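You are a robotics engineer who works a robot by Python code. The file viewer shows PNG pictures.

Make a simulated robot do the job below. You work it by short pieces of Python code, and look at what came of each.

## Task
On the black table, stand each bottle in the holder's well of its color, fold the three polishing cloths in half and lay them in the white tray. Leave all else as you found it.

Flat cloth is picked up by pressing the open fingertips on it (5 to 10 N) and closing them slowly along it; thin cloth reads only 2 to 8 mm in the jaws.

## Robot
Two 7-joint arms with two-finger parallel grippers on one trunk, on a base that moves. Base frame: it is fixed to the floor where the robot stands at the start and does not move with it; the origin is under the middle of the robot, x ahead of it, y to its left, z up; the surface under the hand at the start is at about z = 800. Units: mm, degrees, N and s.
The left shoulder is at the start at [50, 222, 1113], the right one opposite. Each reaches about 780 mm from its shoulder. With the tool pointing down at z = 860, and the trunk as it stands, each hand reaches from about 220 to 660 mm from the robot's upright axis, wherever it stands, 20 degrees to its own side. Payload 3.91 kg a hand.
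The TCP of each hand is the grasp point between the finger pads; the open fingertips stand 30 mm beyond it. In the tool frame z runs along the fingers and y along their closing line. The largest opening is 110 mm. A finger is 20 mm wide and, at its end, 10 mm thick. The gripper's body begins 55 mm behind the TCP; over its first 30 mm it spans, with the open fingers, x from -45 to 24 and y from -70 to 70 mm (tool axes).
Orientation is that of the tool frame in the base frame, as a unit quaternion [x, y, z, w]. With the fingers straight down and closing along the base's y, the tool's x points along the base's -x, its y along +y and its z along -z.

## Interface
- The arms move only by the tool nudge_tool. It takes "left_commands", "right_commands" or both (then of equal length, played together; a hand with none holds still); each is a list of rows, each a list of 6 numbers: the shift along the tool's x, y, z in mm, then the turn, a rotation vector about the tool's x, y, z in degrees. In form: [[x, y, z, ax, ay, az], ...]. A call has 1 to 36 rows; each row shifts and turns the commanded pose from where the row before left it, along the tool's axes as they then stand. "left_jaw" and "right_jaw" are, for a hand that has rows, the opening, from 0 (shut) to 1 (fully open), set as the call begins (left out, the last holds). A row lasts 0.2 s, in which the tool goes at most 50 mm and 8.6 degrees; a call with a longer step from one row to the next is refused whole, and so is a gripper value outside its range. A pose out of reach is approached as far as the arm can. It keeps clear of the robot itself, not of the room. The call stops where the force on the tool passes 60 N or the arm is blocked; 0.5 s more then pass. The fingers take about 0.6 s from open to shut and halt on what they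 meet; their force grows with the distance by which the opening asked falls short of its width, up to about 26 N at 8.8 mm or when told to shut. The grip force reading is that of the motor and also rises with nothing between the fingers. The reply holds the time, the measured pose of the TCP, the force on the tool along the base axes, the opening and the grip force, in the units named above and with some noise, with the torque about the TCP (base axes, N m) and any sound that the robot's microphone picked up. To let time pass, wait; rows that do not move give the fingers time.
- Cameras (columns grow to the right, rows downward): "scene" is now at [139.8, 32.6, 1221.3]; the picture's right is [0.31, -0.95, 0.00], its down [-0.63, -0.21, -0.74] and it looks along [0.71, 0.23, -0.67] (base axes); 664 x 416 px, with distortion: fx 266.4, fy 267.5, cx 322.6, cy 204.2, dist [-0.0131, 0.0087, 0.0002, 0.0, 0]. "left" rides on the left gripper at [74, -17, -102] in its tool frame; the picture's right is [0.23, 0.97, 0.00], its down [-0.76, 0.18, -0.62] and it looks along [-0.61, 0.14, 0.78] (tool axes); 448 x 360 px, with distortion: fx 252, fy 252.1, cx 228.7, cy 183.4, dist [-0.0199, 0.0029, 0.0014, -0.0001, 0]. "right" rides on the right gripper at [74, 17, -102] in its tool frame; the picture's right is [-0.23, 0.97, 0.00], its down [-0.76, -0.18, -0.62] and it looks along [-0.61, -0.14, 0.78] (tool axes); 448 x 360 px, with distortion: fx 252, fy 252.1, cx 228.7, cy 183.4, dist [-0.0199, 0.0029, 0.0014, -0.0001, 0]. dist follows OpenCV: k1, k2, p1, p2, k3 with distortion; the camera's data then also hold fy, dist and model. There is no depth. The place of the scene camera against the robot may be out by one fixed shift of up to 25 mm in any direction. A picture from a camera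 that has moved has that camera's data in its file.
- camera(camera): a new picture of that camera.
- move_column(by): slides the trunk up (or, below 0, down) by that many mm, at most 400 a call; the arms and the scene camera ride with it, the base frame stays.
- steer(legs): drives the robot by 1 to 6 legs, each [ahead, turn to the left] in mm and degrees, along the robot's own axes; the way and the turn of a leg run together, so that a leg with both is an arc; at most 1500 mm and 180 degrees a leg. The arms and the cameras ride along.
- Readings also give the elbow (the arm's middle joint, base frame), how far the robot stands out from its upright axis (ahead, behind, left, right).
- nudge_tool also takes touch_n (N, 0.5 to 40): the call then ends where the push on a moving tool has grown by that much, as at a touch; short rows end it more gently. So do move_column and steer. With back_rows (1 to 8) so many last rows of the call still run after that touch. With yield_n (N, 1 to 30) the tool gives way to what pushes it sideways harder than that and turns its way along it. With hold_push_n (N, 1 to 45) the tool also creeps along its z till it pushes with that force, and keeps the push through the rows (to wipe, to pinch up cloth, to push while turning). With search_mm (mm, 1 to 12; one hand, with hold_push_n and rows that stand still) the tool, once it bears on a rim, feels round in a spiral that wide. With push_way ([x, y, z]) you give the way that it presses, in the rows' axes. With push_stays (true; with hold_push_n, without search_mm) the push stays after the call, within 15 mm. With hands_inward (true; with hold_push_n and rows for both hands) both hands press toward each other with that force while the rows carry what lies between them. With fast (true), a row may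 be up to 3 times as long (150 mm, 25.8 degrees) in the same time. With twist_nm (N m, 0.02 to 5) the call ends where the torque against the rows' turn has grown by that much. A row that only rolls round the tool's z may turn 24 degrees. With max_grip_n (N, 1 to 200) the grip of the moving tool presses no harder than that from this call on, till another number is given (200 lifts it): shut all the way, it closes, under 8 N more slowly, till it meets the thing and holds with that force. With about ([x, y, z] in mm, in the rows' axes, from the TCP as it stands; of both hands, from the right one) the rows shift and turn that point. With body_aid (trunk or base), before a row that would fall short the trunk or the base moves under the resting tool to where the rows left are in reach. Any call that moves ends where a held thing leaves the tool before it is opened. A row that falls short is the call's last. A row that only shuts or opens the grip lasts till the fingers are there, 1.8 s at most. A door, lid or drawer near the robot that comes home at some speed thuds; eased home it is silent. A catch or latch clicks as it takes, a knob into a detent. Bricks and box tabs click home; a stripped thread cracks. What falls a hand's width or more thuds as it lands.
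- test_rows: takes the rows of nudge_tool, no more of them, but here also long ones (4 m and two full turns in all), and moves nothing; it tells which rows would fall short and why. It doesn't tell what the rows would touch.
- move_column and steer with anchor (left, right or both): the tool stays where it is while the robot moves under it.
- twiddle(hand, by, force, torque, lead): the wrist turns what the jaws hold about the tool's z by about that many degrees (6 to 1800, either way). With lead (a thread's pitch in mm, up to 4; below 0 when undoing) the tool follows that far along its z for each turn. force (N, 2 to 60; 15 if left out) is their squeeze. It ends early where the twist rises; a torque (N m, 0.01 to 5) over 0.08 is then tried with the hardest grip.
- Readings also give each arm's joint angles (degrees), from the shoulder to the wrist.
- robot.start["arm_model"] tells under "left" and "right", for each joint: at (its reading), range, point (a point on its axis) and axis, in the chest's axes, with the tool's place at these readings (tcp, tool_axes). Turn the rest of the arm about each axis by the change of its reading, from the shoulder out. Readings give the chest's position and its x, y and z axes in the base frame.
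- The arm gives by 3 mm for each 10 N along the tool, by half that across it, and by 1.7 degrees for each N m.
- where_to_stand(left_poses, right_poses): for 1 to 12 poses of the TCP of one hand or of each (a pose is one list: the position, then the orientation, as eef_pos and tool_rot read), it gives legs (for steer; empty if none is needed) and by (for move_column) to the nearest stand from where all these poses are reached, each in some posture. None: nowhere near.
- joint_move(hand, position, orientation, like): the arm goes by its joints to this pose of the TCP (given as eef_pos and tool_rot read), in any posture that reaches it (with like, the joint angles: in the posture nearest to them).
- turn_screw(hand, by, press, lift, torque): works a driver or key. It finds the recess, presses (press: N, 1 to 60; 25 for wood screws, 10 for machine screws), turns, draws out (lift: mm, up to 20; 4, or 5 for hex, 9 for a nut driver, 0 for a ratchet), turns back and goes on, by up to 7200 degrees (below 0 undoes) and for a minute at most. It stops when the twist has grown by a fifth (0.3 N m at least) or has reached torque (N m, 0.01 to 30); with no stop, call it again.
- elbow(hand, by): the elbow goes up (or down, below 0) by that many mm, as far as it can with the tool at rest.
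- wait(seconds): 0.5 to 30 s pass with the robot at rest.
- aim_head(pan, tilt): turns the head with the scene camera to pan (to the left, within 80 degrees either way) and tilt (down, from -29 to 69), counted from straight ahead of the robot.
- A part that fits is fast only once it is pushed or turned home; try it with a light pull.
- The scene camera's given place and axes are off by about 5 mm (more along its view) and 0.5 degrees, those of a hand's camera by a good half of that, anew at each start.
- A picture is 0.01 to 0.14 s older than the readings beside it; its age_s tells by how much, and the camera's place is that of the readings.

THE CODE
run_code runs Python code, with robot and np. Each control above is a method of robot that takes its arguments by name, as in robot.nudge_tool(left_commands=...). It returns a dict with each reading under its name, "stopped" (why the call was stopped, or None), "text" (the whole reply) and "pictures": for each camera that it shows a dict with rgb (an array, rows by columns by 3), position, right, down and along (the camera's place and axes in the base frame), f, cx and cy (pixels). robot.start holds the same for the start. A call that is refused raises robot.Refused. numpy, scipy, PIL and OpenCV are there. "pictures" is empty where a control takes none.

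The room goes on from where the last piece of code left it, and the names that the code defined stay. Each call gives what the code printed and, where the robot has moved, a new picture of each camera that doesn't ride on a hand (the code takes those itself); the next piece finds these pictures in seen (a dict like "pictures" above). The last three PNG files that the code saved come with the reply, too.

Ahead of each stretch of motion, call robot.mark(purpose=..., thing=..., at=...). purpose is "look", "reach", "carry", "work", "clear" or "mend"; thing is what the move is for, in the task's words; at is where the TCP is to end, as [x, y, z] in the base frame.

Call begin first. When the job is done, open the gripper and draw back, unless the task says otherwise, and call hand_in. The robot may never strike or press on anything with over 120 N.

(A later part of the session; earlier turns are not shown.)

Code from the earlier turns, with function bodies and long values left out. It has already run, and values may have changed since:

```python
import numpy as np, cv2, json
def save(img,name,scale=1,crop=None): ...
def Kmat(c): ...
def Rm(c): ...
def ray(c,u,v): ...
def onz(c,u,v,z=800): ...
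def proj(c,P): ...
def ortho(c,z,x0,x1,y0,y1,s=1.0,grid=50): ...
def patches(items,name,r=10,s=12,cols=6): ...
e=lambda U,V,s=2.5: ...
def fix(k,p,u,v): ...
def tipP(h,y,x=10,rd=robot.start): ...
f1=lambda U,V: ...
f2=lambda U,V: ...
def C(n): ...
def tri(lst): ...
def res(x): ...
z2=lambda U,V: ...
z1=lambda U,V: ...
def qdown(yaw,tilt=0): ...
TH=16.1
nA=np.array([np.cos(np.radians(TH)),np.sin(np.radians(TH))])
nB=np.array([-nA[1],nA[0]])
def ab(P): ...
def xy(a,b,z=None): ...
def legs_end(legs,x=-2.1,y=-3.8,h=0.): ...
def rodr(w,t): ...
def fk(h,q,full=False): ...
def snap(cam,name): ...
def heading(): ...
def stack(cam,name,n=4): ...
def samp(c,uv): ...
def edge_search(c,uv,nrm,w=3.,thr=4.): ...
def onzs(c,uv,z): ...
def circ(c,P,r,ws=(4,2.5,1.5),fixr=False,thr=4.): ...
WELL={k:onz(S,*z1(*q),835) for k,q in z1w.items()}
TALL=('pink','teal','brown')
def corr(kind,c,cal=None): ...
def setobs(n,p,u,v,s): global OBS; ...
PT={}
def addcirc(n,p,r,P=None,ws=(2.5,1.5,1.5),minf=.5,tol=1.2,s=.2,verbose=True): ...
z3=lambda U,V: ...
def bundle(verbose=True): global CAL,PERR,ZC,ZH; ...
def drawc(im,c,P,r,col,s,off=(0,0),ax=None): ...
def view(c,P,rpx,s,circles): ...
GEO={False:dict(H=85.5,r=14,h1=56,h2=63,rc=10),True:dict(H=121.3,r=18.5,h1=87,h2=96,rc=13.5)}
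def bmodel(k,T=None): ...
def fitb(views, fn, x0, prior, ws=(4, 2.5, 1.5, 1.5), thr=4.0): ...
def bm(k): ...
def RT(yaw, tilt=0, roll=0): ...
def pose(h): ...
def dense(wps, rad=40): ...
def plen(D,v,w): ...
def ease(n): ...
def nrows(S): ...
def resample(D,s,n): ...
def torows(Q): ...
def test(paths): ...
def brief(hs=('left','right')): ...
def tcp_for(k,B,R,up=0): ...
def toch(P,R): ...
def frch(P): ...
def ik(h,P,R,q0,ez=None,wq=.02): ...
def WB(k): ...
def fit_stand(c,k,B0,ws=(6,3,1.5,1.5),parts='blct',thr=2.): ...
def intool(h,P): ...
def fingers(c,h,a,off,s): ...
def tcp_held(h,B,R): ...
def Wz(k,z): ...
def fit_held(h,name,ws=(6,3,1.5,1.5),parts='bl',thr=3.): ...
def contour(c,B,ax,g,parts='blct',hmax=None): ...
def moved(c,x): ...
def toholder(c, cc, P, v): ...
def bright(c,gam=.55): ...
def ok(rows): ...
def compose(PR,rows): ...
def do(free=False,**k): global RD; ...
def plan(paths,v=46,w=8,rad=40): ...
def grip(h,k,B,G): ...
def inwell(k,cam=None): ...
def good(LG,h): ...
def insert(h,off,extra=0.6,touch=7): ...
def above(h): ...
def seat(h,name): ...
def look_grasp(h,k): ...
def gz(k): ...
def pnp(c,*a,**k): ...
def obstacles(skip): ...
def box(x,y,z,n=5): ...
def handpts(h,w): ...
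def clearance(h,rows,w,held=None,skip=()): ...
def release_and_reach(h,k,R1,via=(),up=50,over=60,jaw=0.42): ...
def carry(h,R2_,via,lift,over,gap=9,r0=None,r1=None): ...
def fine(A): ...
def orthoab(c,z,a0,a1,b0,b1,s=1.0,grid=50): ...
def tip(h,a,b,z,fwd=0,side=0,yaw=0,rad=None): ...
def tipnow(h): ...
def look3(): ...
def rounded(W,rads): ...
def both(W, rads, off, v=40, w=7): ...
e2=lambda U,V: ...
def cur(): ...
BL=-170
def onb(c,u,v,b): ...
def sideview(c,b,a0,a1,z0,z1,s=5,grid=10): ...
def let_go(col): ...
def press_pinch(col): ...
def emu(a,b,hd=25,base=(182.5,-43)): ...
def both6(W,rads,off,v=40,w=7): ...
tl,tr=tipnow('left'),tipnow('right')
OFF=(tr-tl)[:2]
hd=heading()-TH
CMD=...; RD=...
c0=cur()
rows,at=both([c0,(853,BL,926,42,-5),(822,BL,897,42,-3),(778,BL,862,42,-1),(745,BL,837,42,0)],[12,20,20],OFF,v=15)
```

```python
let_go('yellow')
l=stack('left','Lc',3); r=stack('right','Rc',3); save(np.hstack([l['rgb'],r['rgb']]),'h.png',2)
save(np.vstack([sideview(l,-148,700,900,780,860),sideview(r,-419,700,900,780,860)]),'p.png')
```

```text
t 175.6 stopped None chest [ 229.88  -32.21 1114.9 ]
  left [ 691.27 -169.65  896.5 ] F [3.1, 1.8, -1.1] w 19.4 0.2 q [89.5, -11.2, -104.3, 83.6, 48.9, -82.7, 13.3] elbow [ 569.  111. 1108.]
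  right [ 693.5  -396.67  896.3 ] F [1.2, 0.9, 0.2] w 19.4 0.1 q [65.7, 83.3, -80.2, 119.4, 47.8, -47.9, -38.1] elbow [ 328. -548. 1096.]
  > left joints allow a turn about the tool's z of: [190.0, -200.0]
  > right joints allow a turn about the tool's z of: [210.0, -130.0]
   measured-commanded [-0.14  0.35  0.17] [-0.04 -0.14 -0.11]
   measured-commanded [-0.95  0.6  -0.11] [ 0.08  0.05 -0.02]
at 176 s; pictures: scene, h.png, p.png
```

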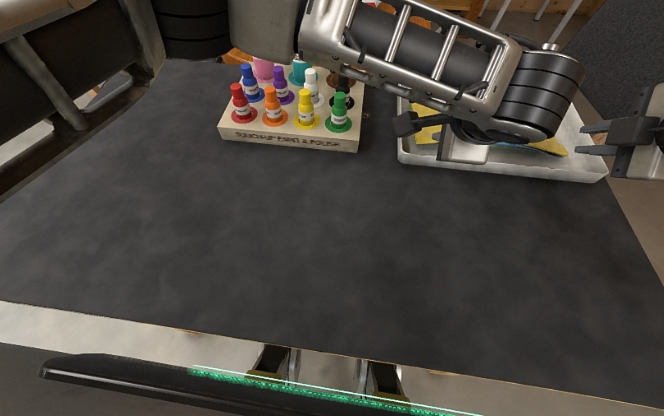

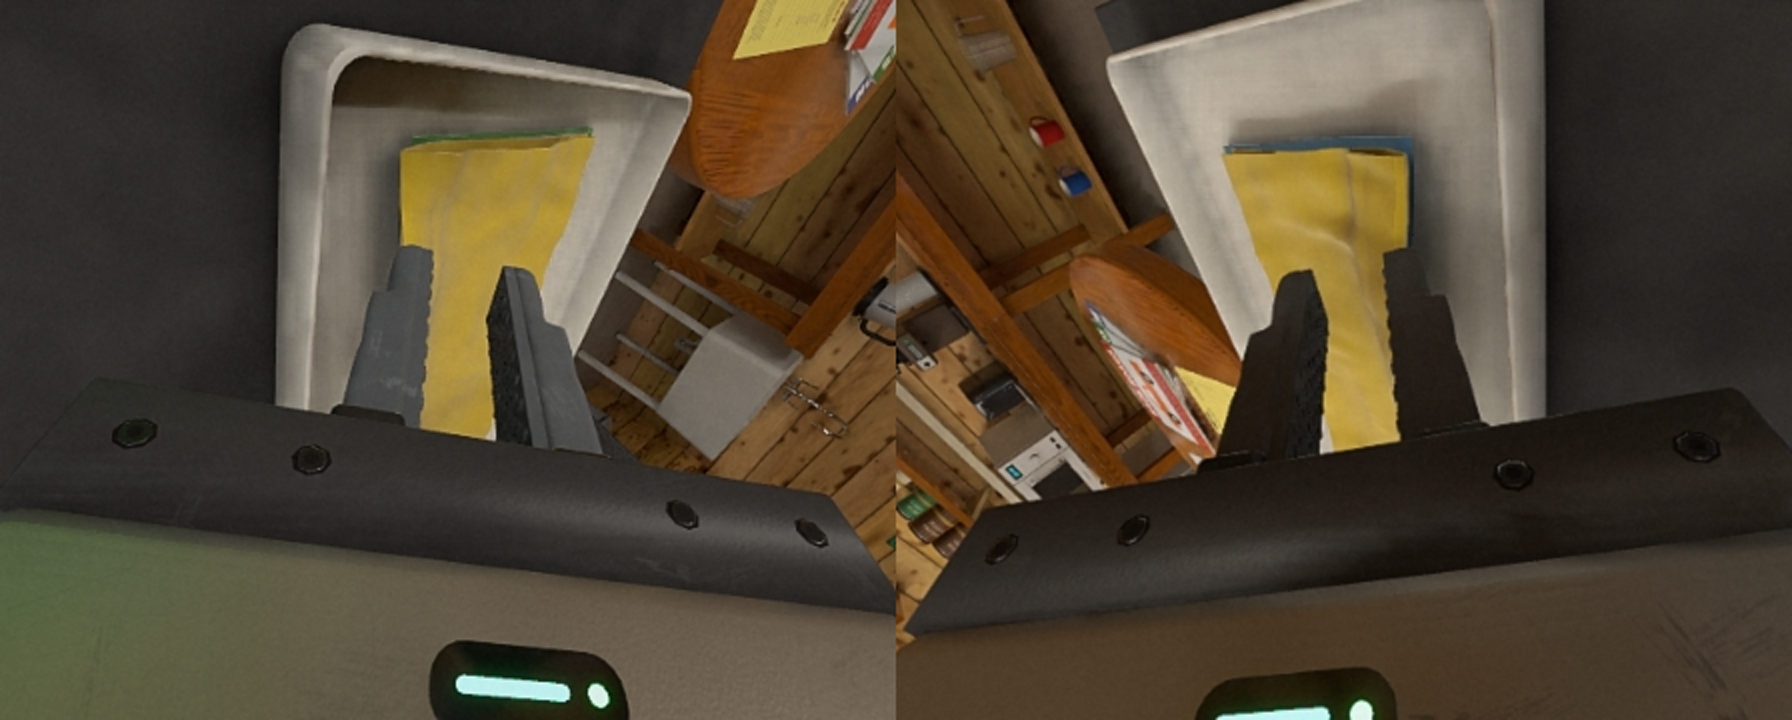

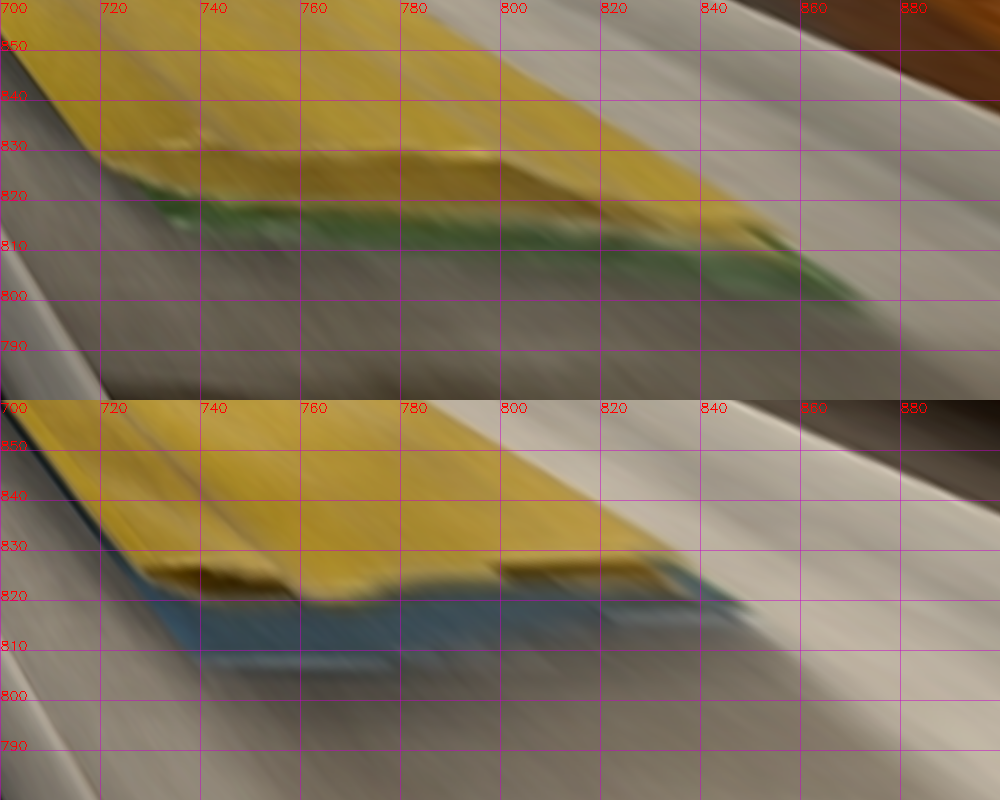

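```python
paths={'left':[tip('left',625,-130,940,25,rad=80),tip('left',545,260,960,0,0,45)],'right':[tip('right',630,-410,935,25,rad=50),tip('right',540,-430,960)]}
rows=plan(paths)
if ok(rows) and clearance('left',rows['left_commands'],110)>20:
    robot.mark(purpose="clear",thing="polishing cloths in the white tray",at=paths['left'][-1][0].tolist()); do(free=True,**rows,left_jaw=1.,right_jaw=1.)
s=stack('scene','SF',6); SF,x,q=pnp(s,(4,2,1.5),sig=(2,2,1,.1,.1,.1)); print(x,q)
for k in WELL: inwell(k,SF)
save(s['rgb'],'s.png',2.5); save(s['rgb'],'z.png',4,(205,10,620,195)); save(orthoab(SF,820,670,930,-480,-100,3),'o.png')
```

```text
13 rows: every row is in reach
clearance {}
t 178.7 stopped None chest [ 229.66  -32.25 1115.2 ]
  left [544.29 260.16 989.5 ] F [2.3, -1.2, -1.0] w 109.8 0.1 q [86.9, 78.2, -71.8, 130.9, 99.6, -101.7, 8.9] elbow [ 362.  476. 1117.]
  right [ 540.14 -430.37  991.  ] F [2.0, -0.3, -0.1] w 109.8 0.0 q [77.5, 91.9, -64.0, 121.3, 97.4, -101.5, -60.3] elbow [ 286. -553. 1122.]
  > left joints allow a turn about the tool's z of: [180.0, -160.0]
  > right joints allow a turn about the tool's z of: [230.0, -110.0]
   measured-commanded [-0.71  0.16 -0.5 ] [-0.06 -0.22  0.06]
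   measured-commanded [ 0.14 -0.37  1.  ] [-0.11  0.23 -0.16]
[ 0.58  0.28  0.01 -0.01  0.08  0.02 -0.31] (431, 511, 0.12712595875218194)
pink bottom-mouth [  0.51  -0.1  -24.62] lean [0.03 0.31] (74, 80, 0.15244739651186612)
teal bottom-mouth [  0.4   -0.03 -24.83] lean [0.14 0.42] (89, 90, 0.10229355446169858)
brown bottom-mouth [  4.93  -1.13 -27.09] lean [0.28 0.85] (84, 86, 0.13840248282537373)
blue bottom-mouth [  0.17   0.   -24.04] lean [0.32 0.07] (89, 92, 0.11892469607875647)
purple bottom-mouth [  6.06   0.89 -27.5 ] lean [0.01 0.42] (89, 92, 0.10621098242742821)
white bottom-mouth [  0.04  -0.03 -24.18] lean [0.24 0.41] (66, 75, 0.1541590872948411)
black bottom-mouth [  0.2   -0.11 -24.73] lean [0.2  0.02] (61, 69, 0.18187071142354294)
red bottom-mouth [  0.78  -0.15 -23.94] lean [-0.12  0.03] (88, 90, 0.13773715380429832)
orange bottom-mouth [  0.3   -0.14 -24.19] lean [0.26 0.34] (87, 91, 0.11898144594162119)
yellow bottom-mouth [  0.46   0.05 -24.55] lean [0.85 0.24] (85, 88, 0.15302579774796904)
green bottom-mouth [  0.2   -0.14 -23.68] lean [-0.42 -0.03] (81, 86, 0.10325535448417918)
at 179 s; pictures: scene, s.png, z.png, o.png
```

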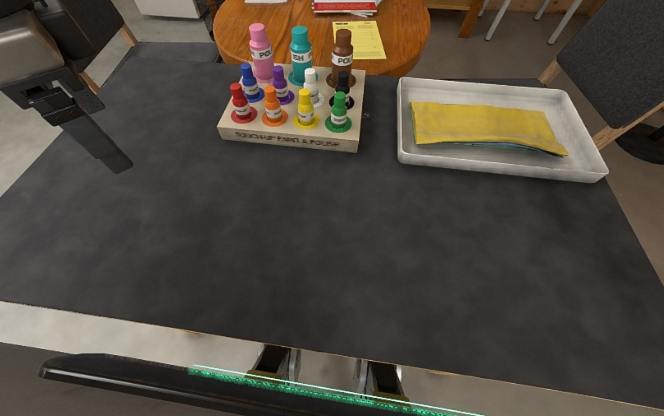

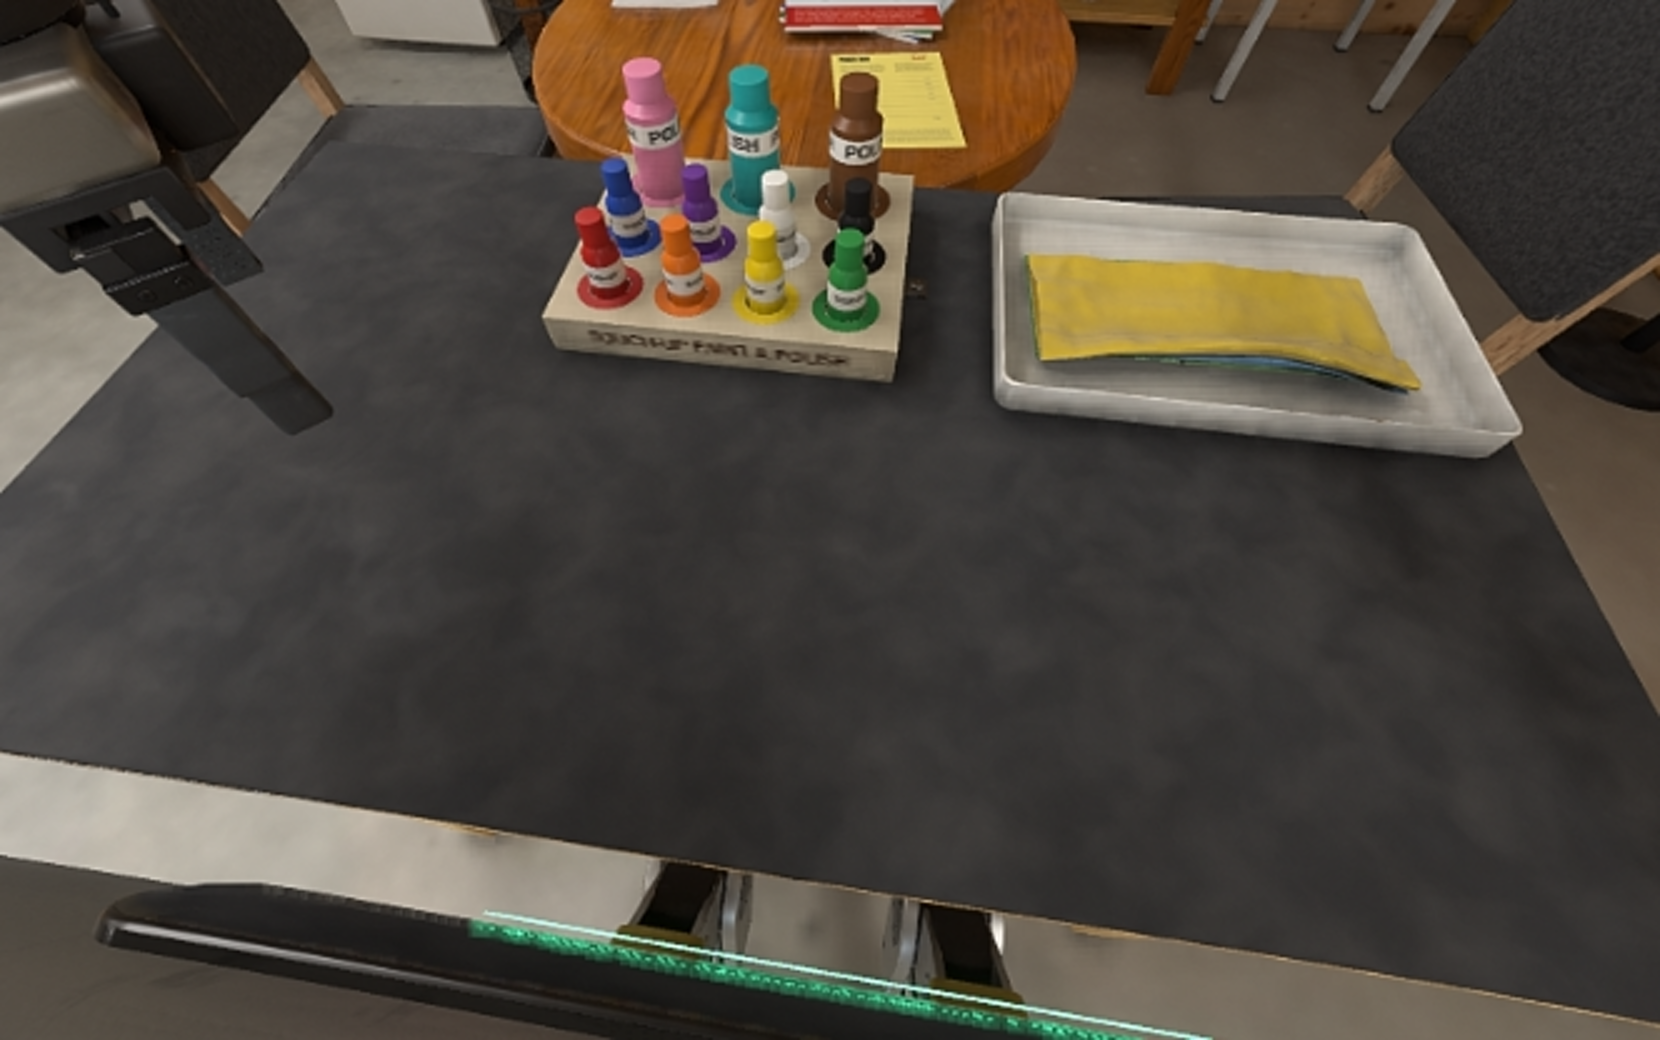

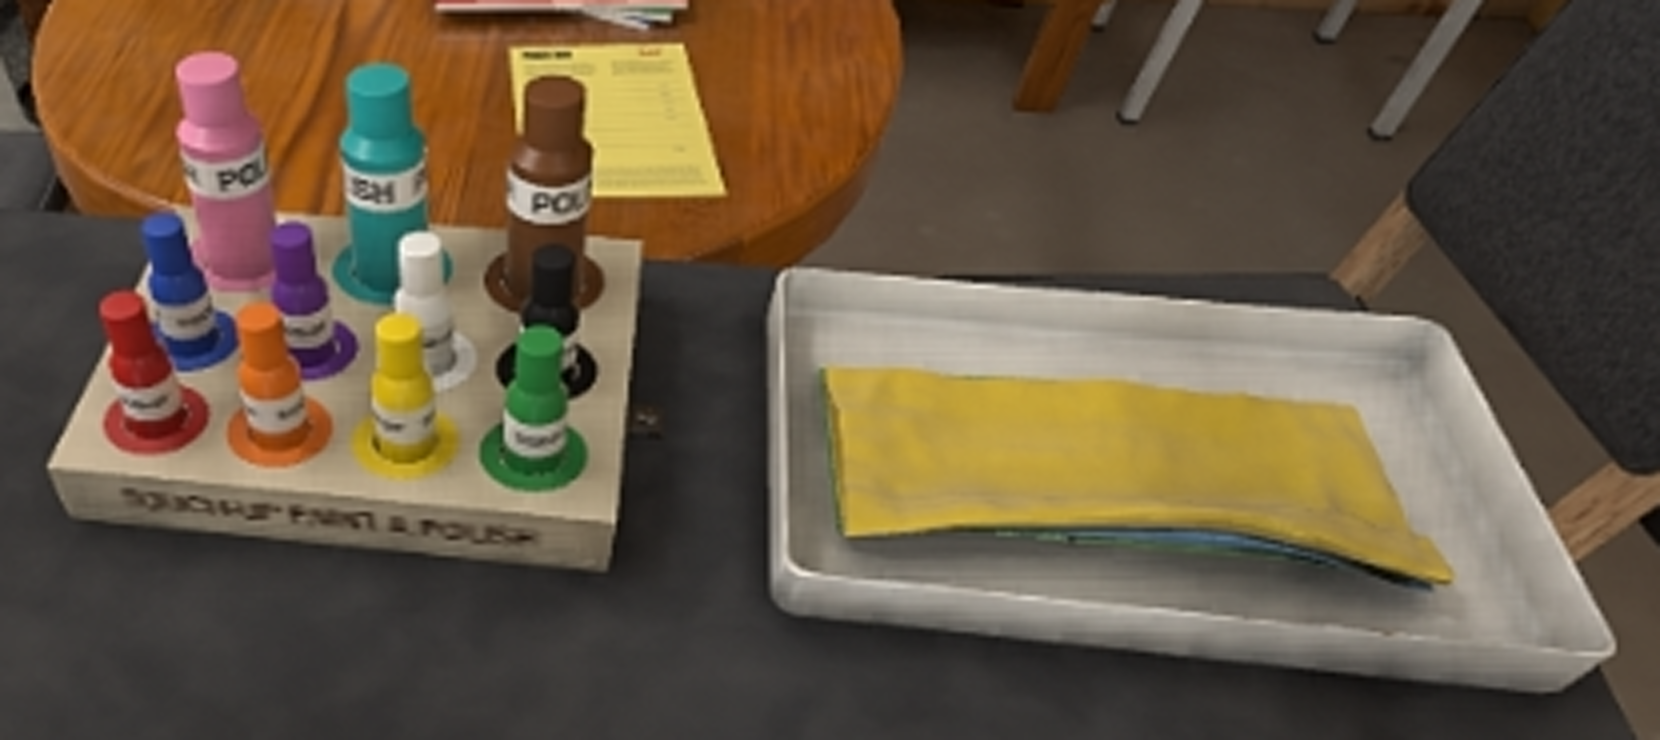

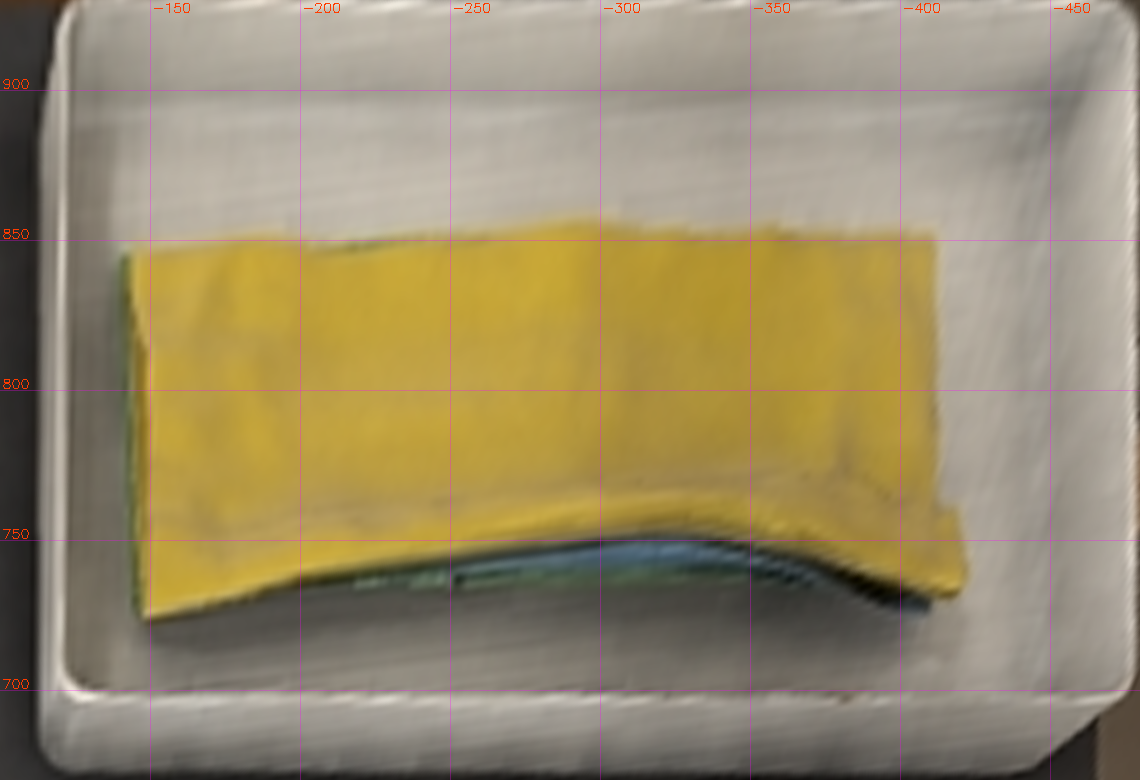

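```python
r=stack('right','RF',4); l=stack('left','LF',2); s=stack('scene','SF2',4)
print(np.abs(s['rgb'].astype(float)-C('SF')['rgb']).mean())
save(r['rgb'],'r.png',3)
def frontview(c,a,b0,b1,z0,z1,s=4):
    Bs=np.arange(b1,b0,-1/s); Zs=np.arange(z1,z0,-1/s); Bm,Zm=np.meshgrid(Bs,Zs)
    P=np.c_[a*nA+np.outer(Bm.ravel(),nB),Zm.ravel()]; uv=proj(c,P).astype(np.float32)
    im=cv2.remap(np.ascontiguousarray(c['rgb']),uv[:,0].reshape(Bm.shape),uv[:,1].reshape(Bm.shape),cv2.INTER_CUBIC)
    for z in np.arange(z0+10,z1,10): cv2.putText(im,str(int(z)),(0,int((z1-z)*s)),0,.45,(255,0,0),1); im[int((z1-z)*s)]=im[int((z1-z)*s)]//2+np.array([100,0,100],np.uint8)
    for b in np.arange(b1,b0,-50): cv2.putText(im,str(int(b)),(int((b1-b)*s),12),0,.45,(255,0,0),1)
    return im
save(np.vstack([frontview(c_,735,-470,-100,790,880) for c_ in(SF,r,C('Rc'),C('Lc'))]),'f.png')
for k in('brown','purple'):
    g=GEO[k in TALL]; x,M,q=fitb([(SF,0,'cta')],lambda x,_:(np.r_[PT['W'+k][:2],x[0]],[0,0,1],g),np.array([811.]),np.array([5.]),(2.5,1.5,1.5),2.); print(k,'depth in well',835.54-x[0],q)
```

```text
0.46429588546493666
brown depth in well 24.189668729850155 (84, 86, 0.21562404738241767)
purple depth in well 23.44174308311608 (82, 91, 0.16242244160123612)
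at 179 s; pictures: r.png, f.png
```

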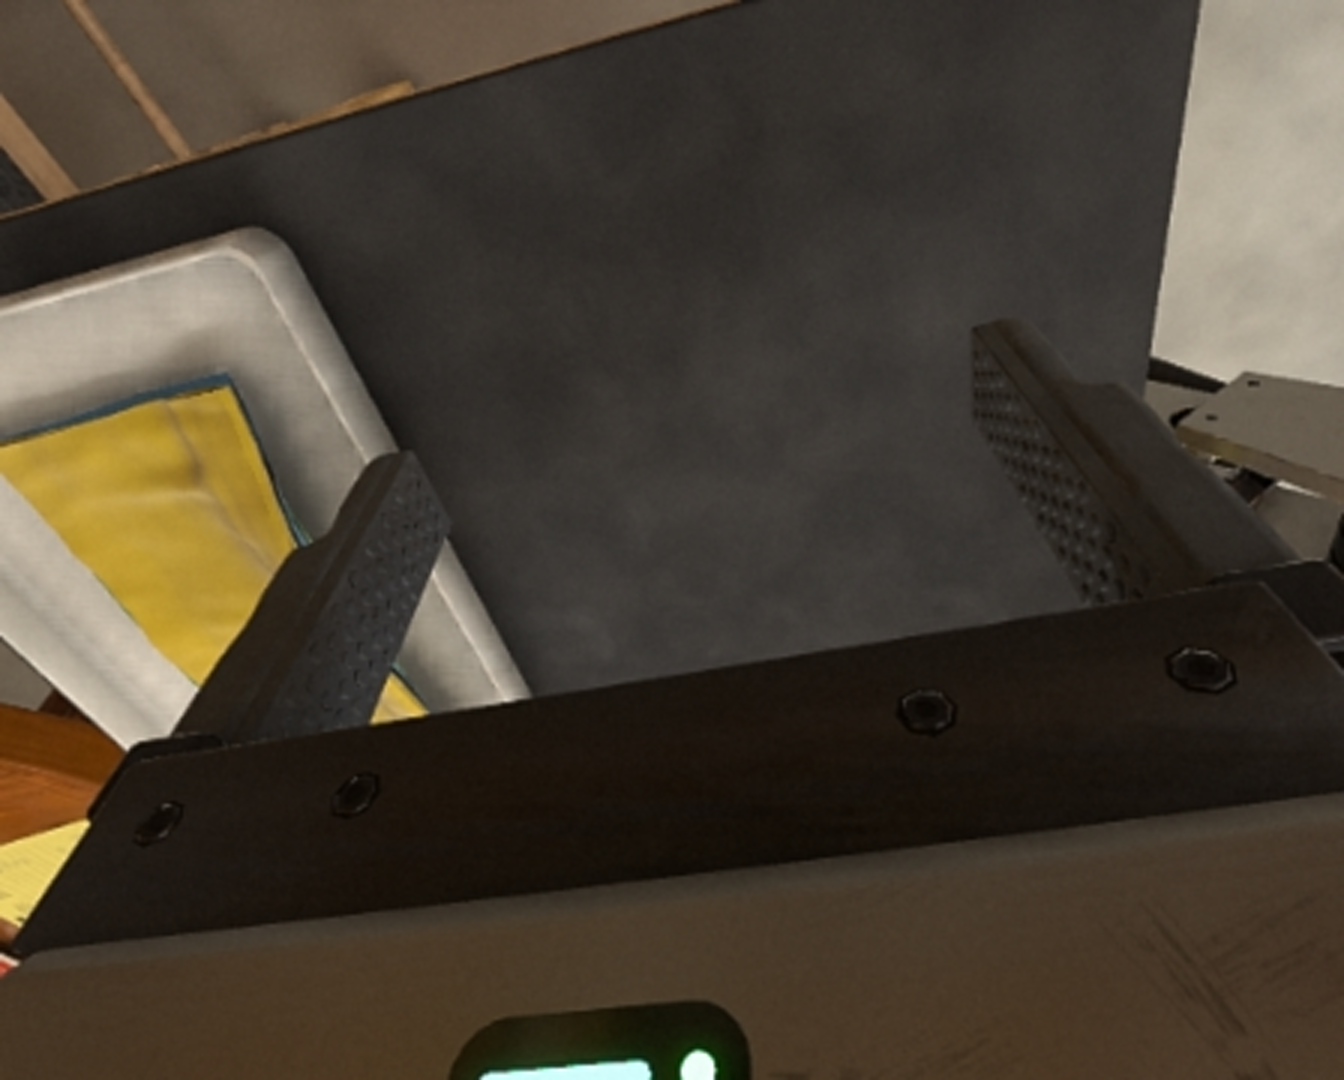

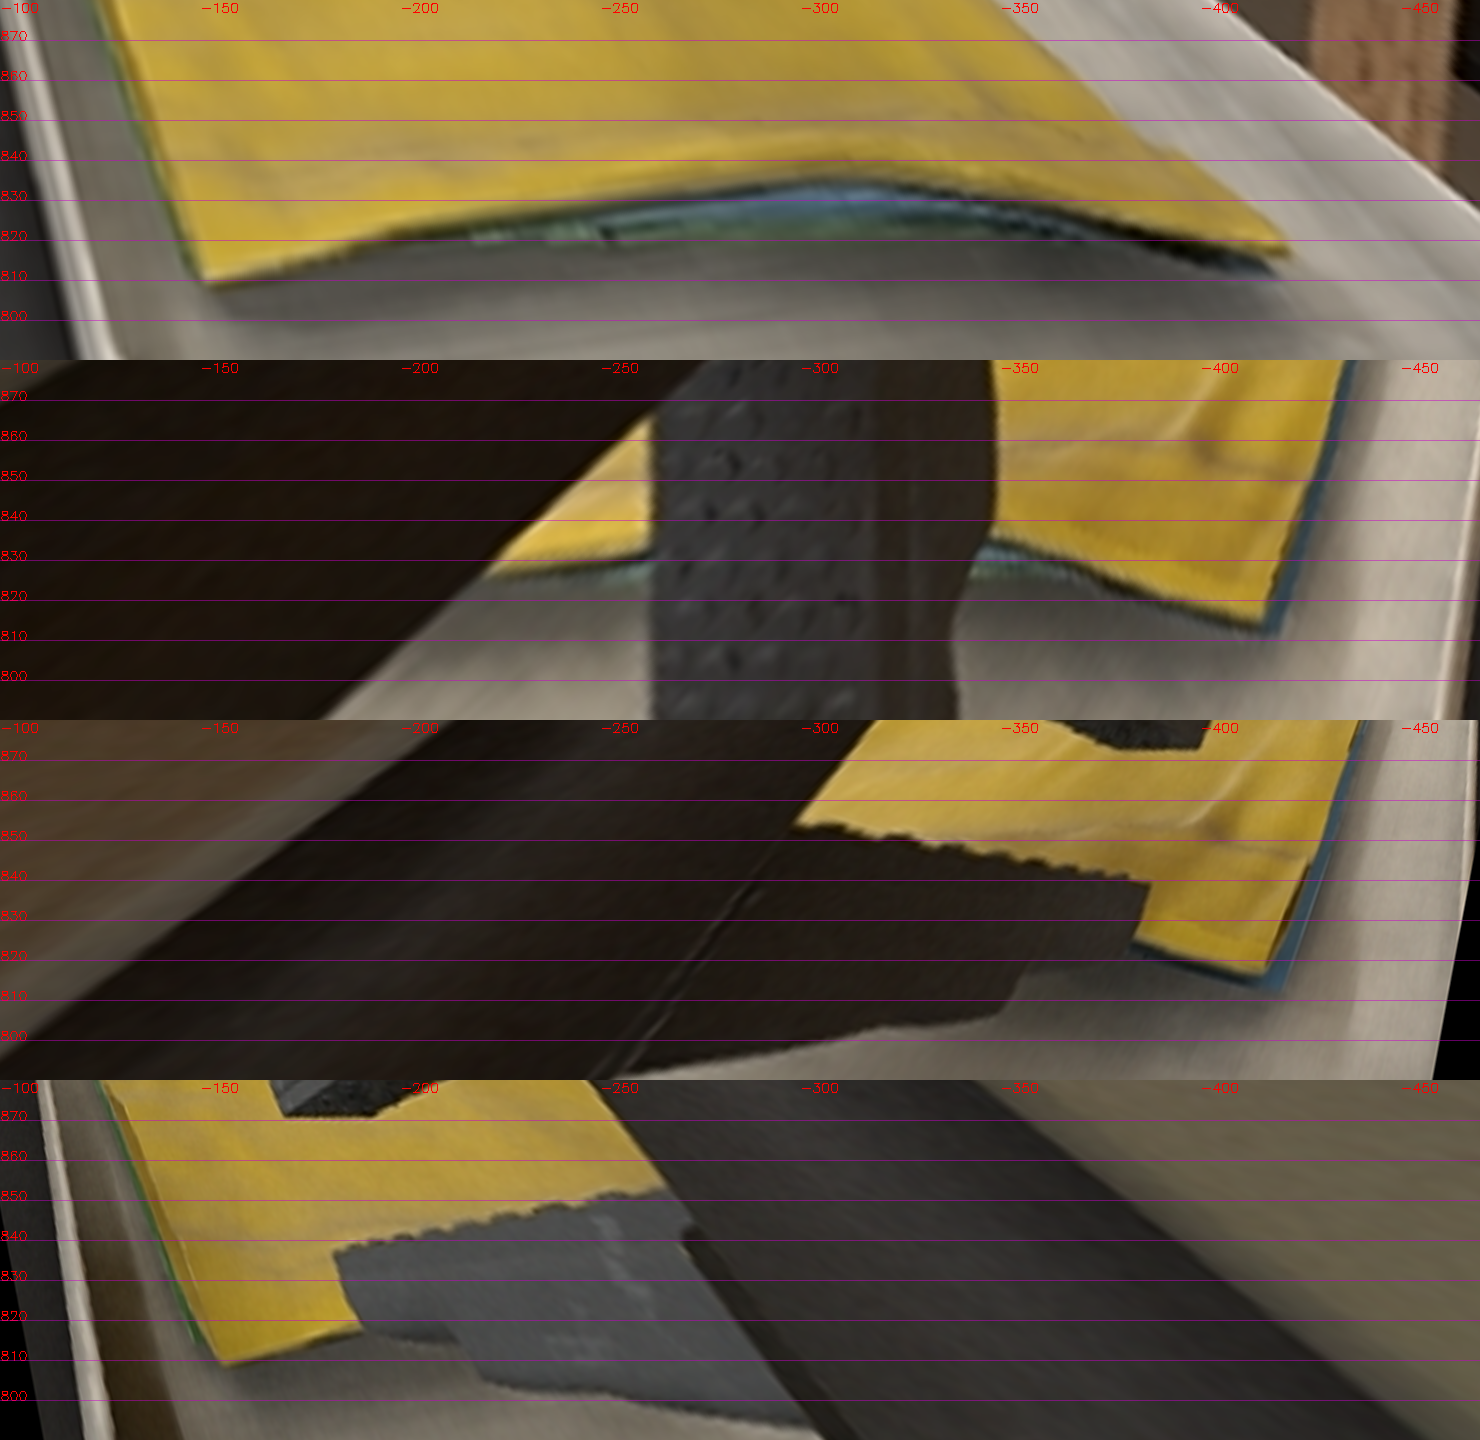

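Request:
hand_in()

```text
Handed in.
```

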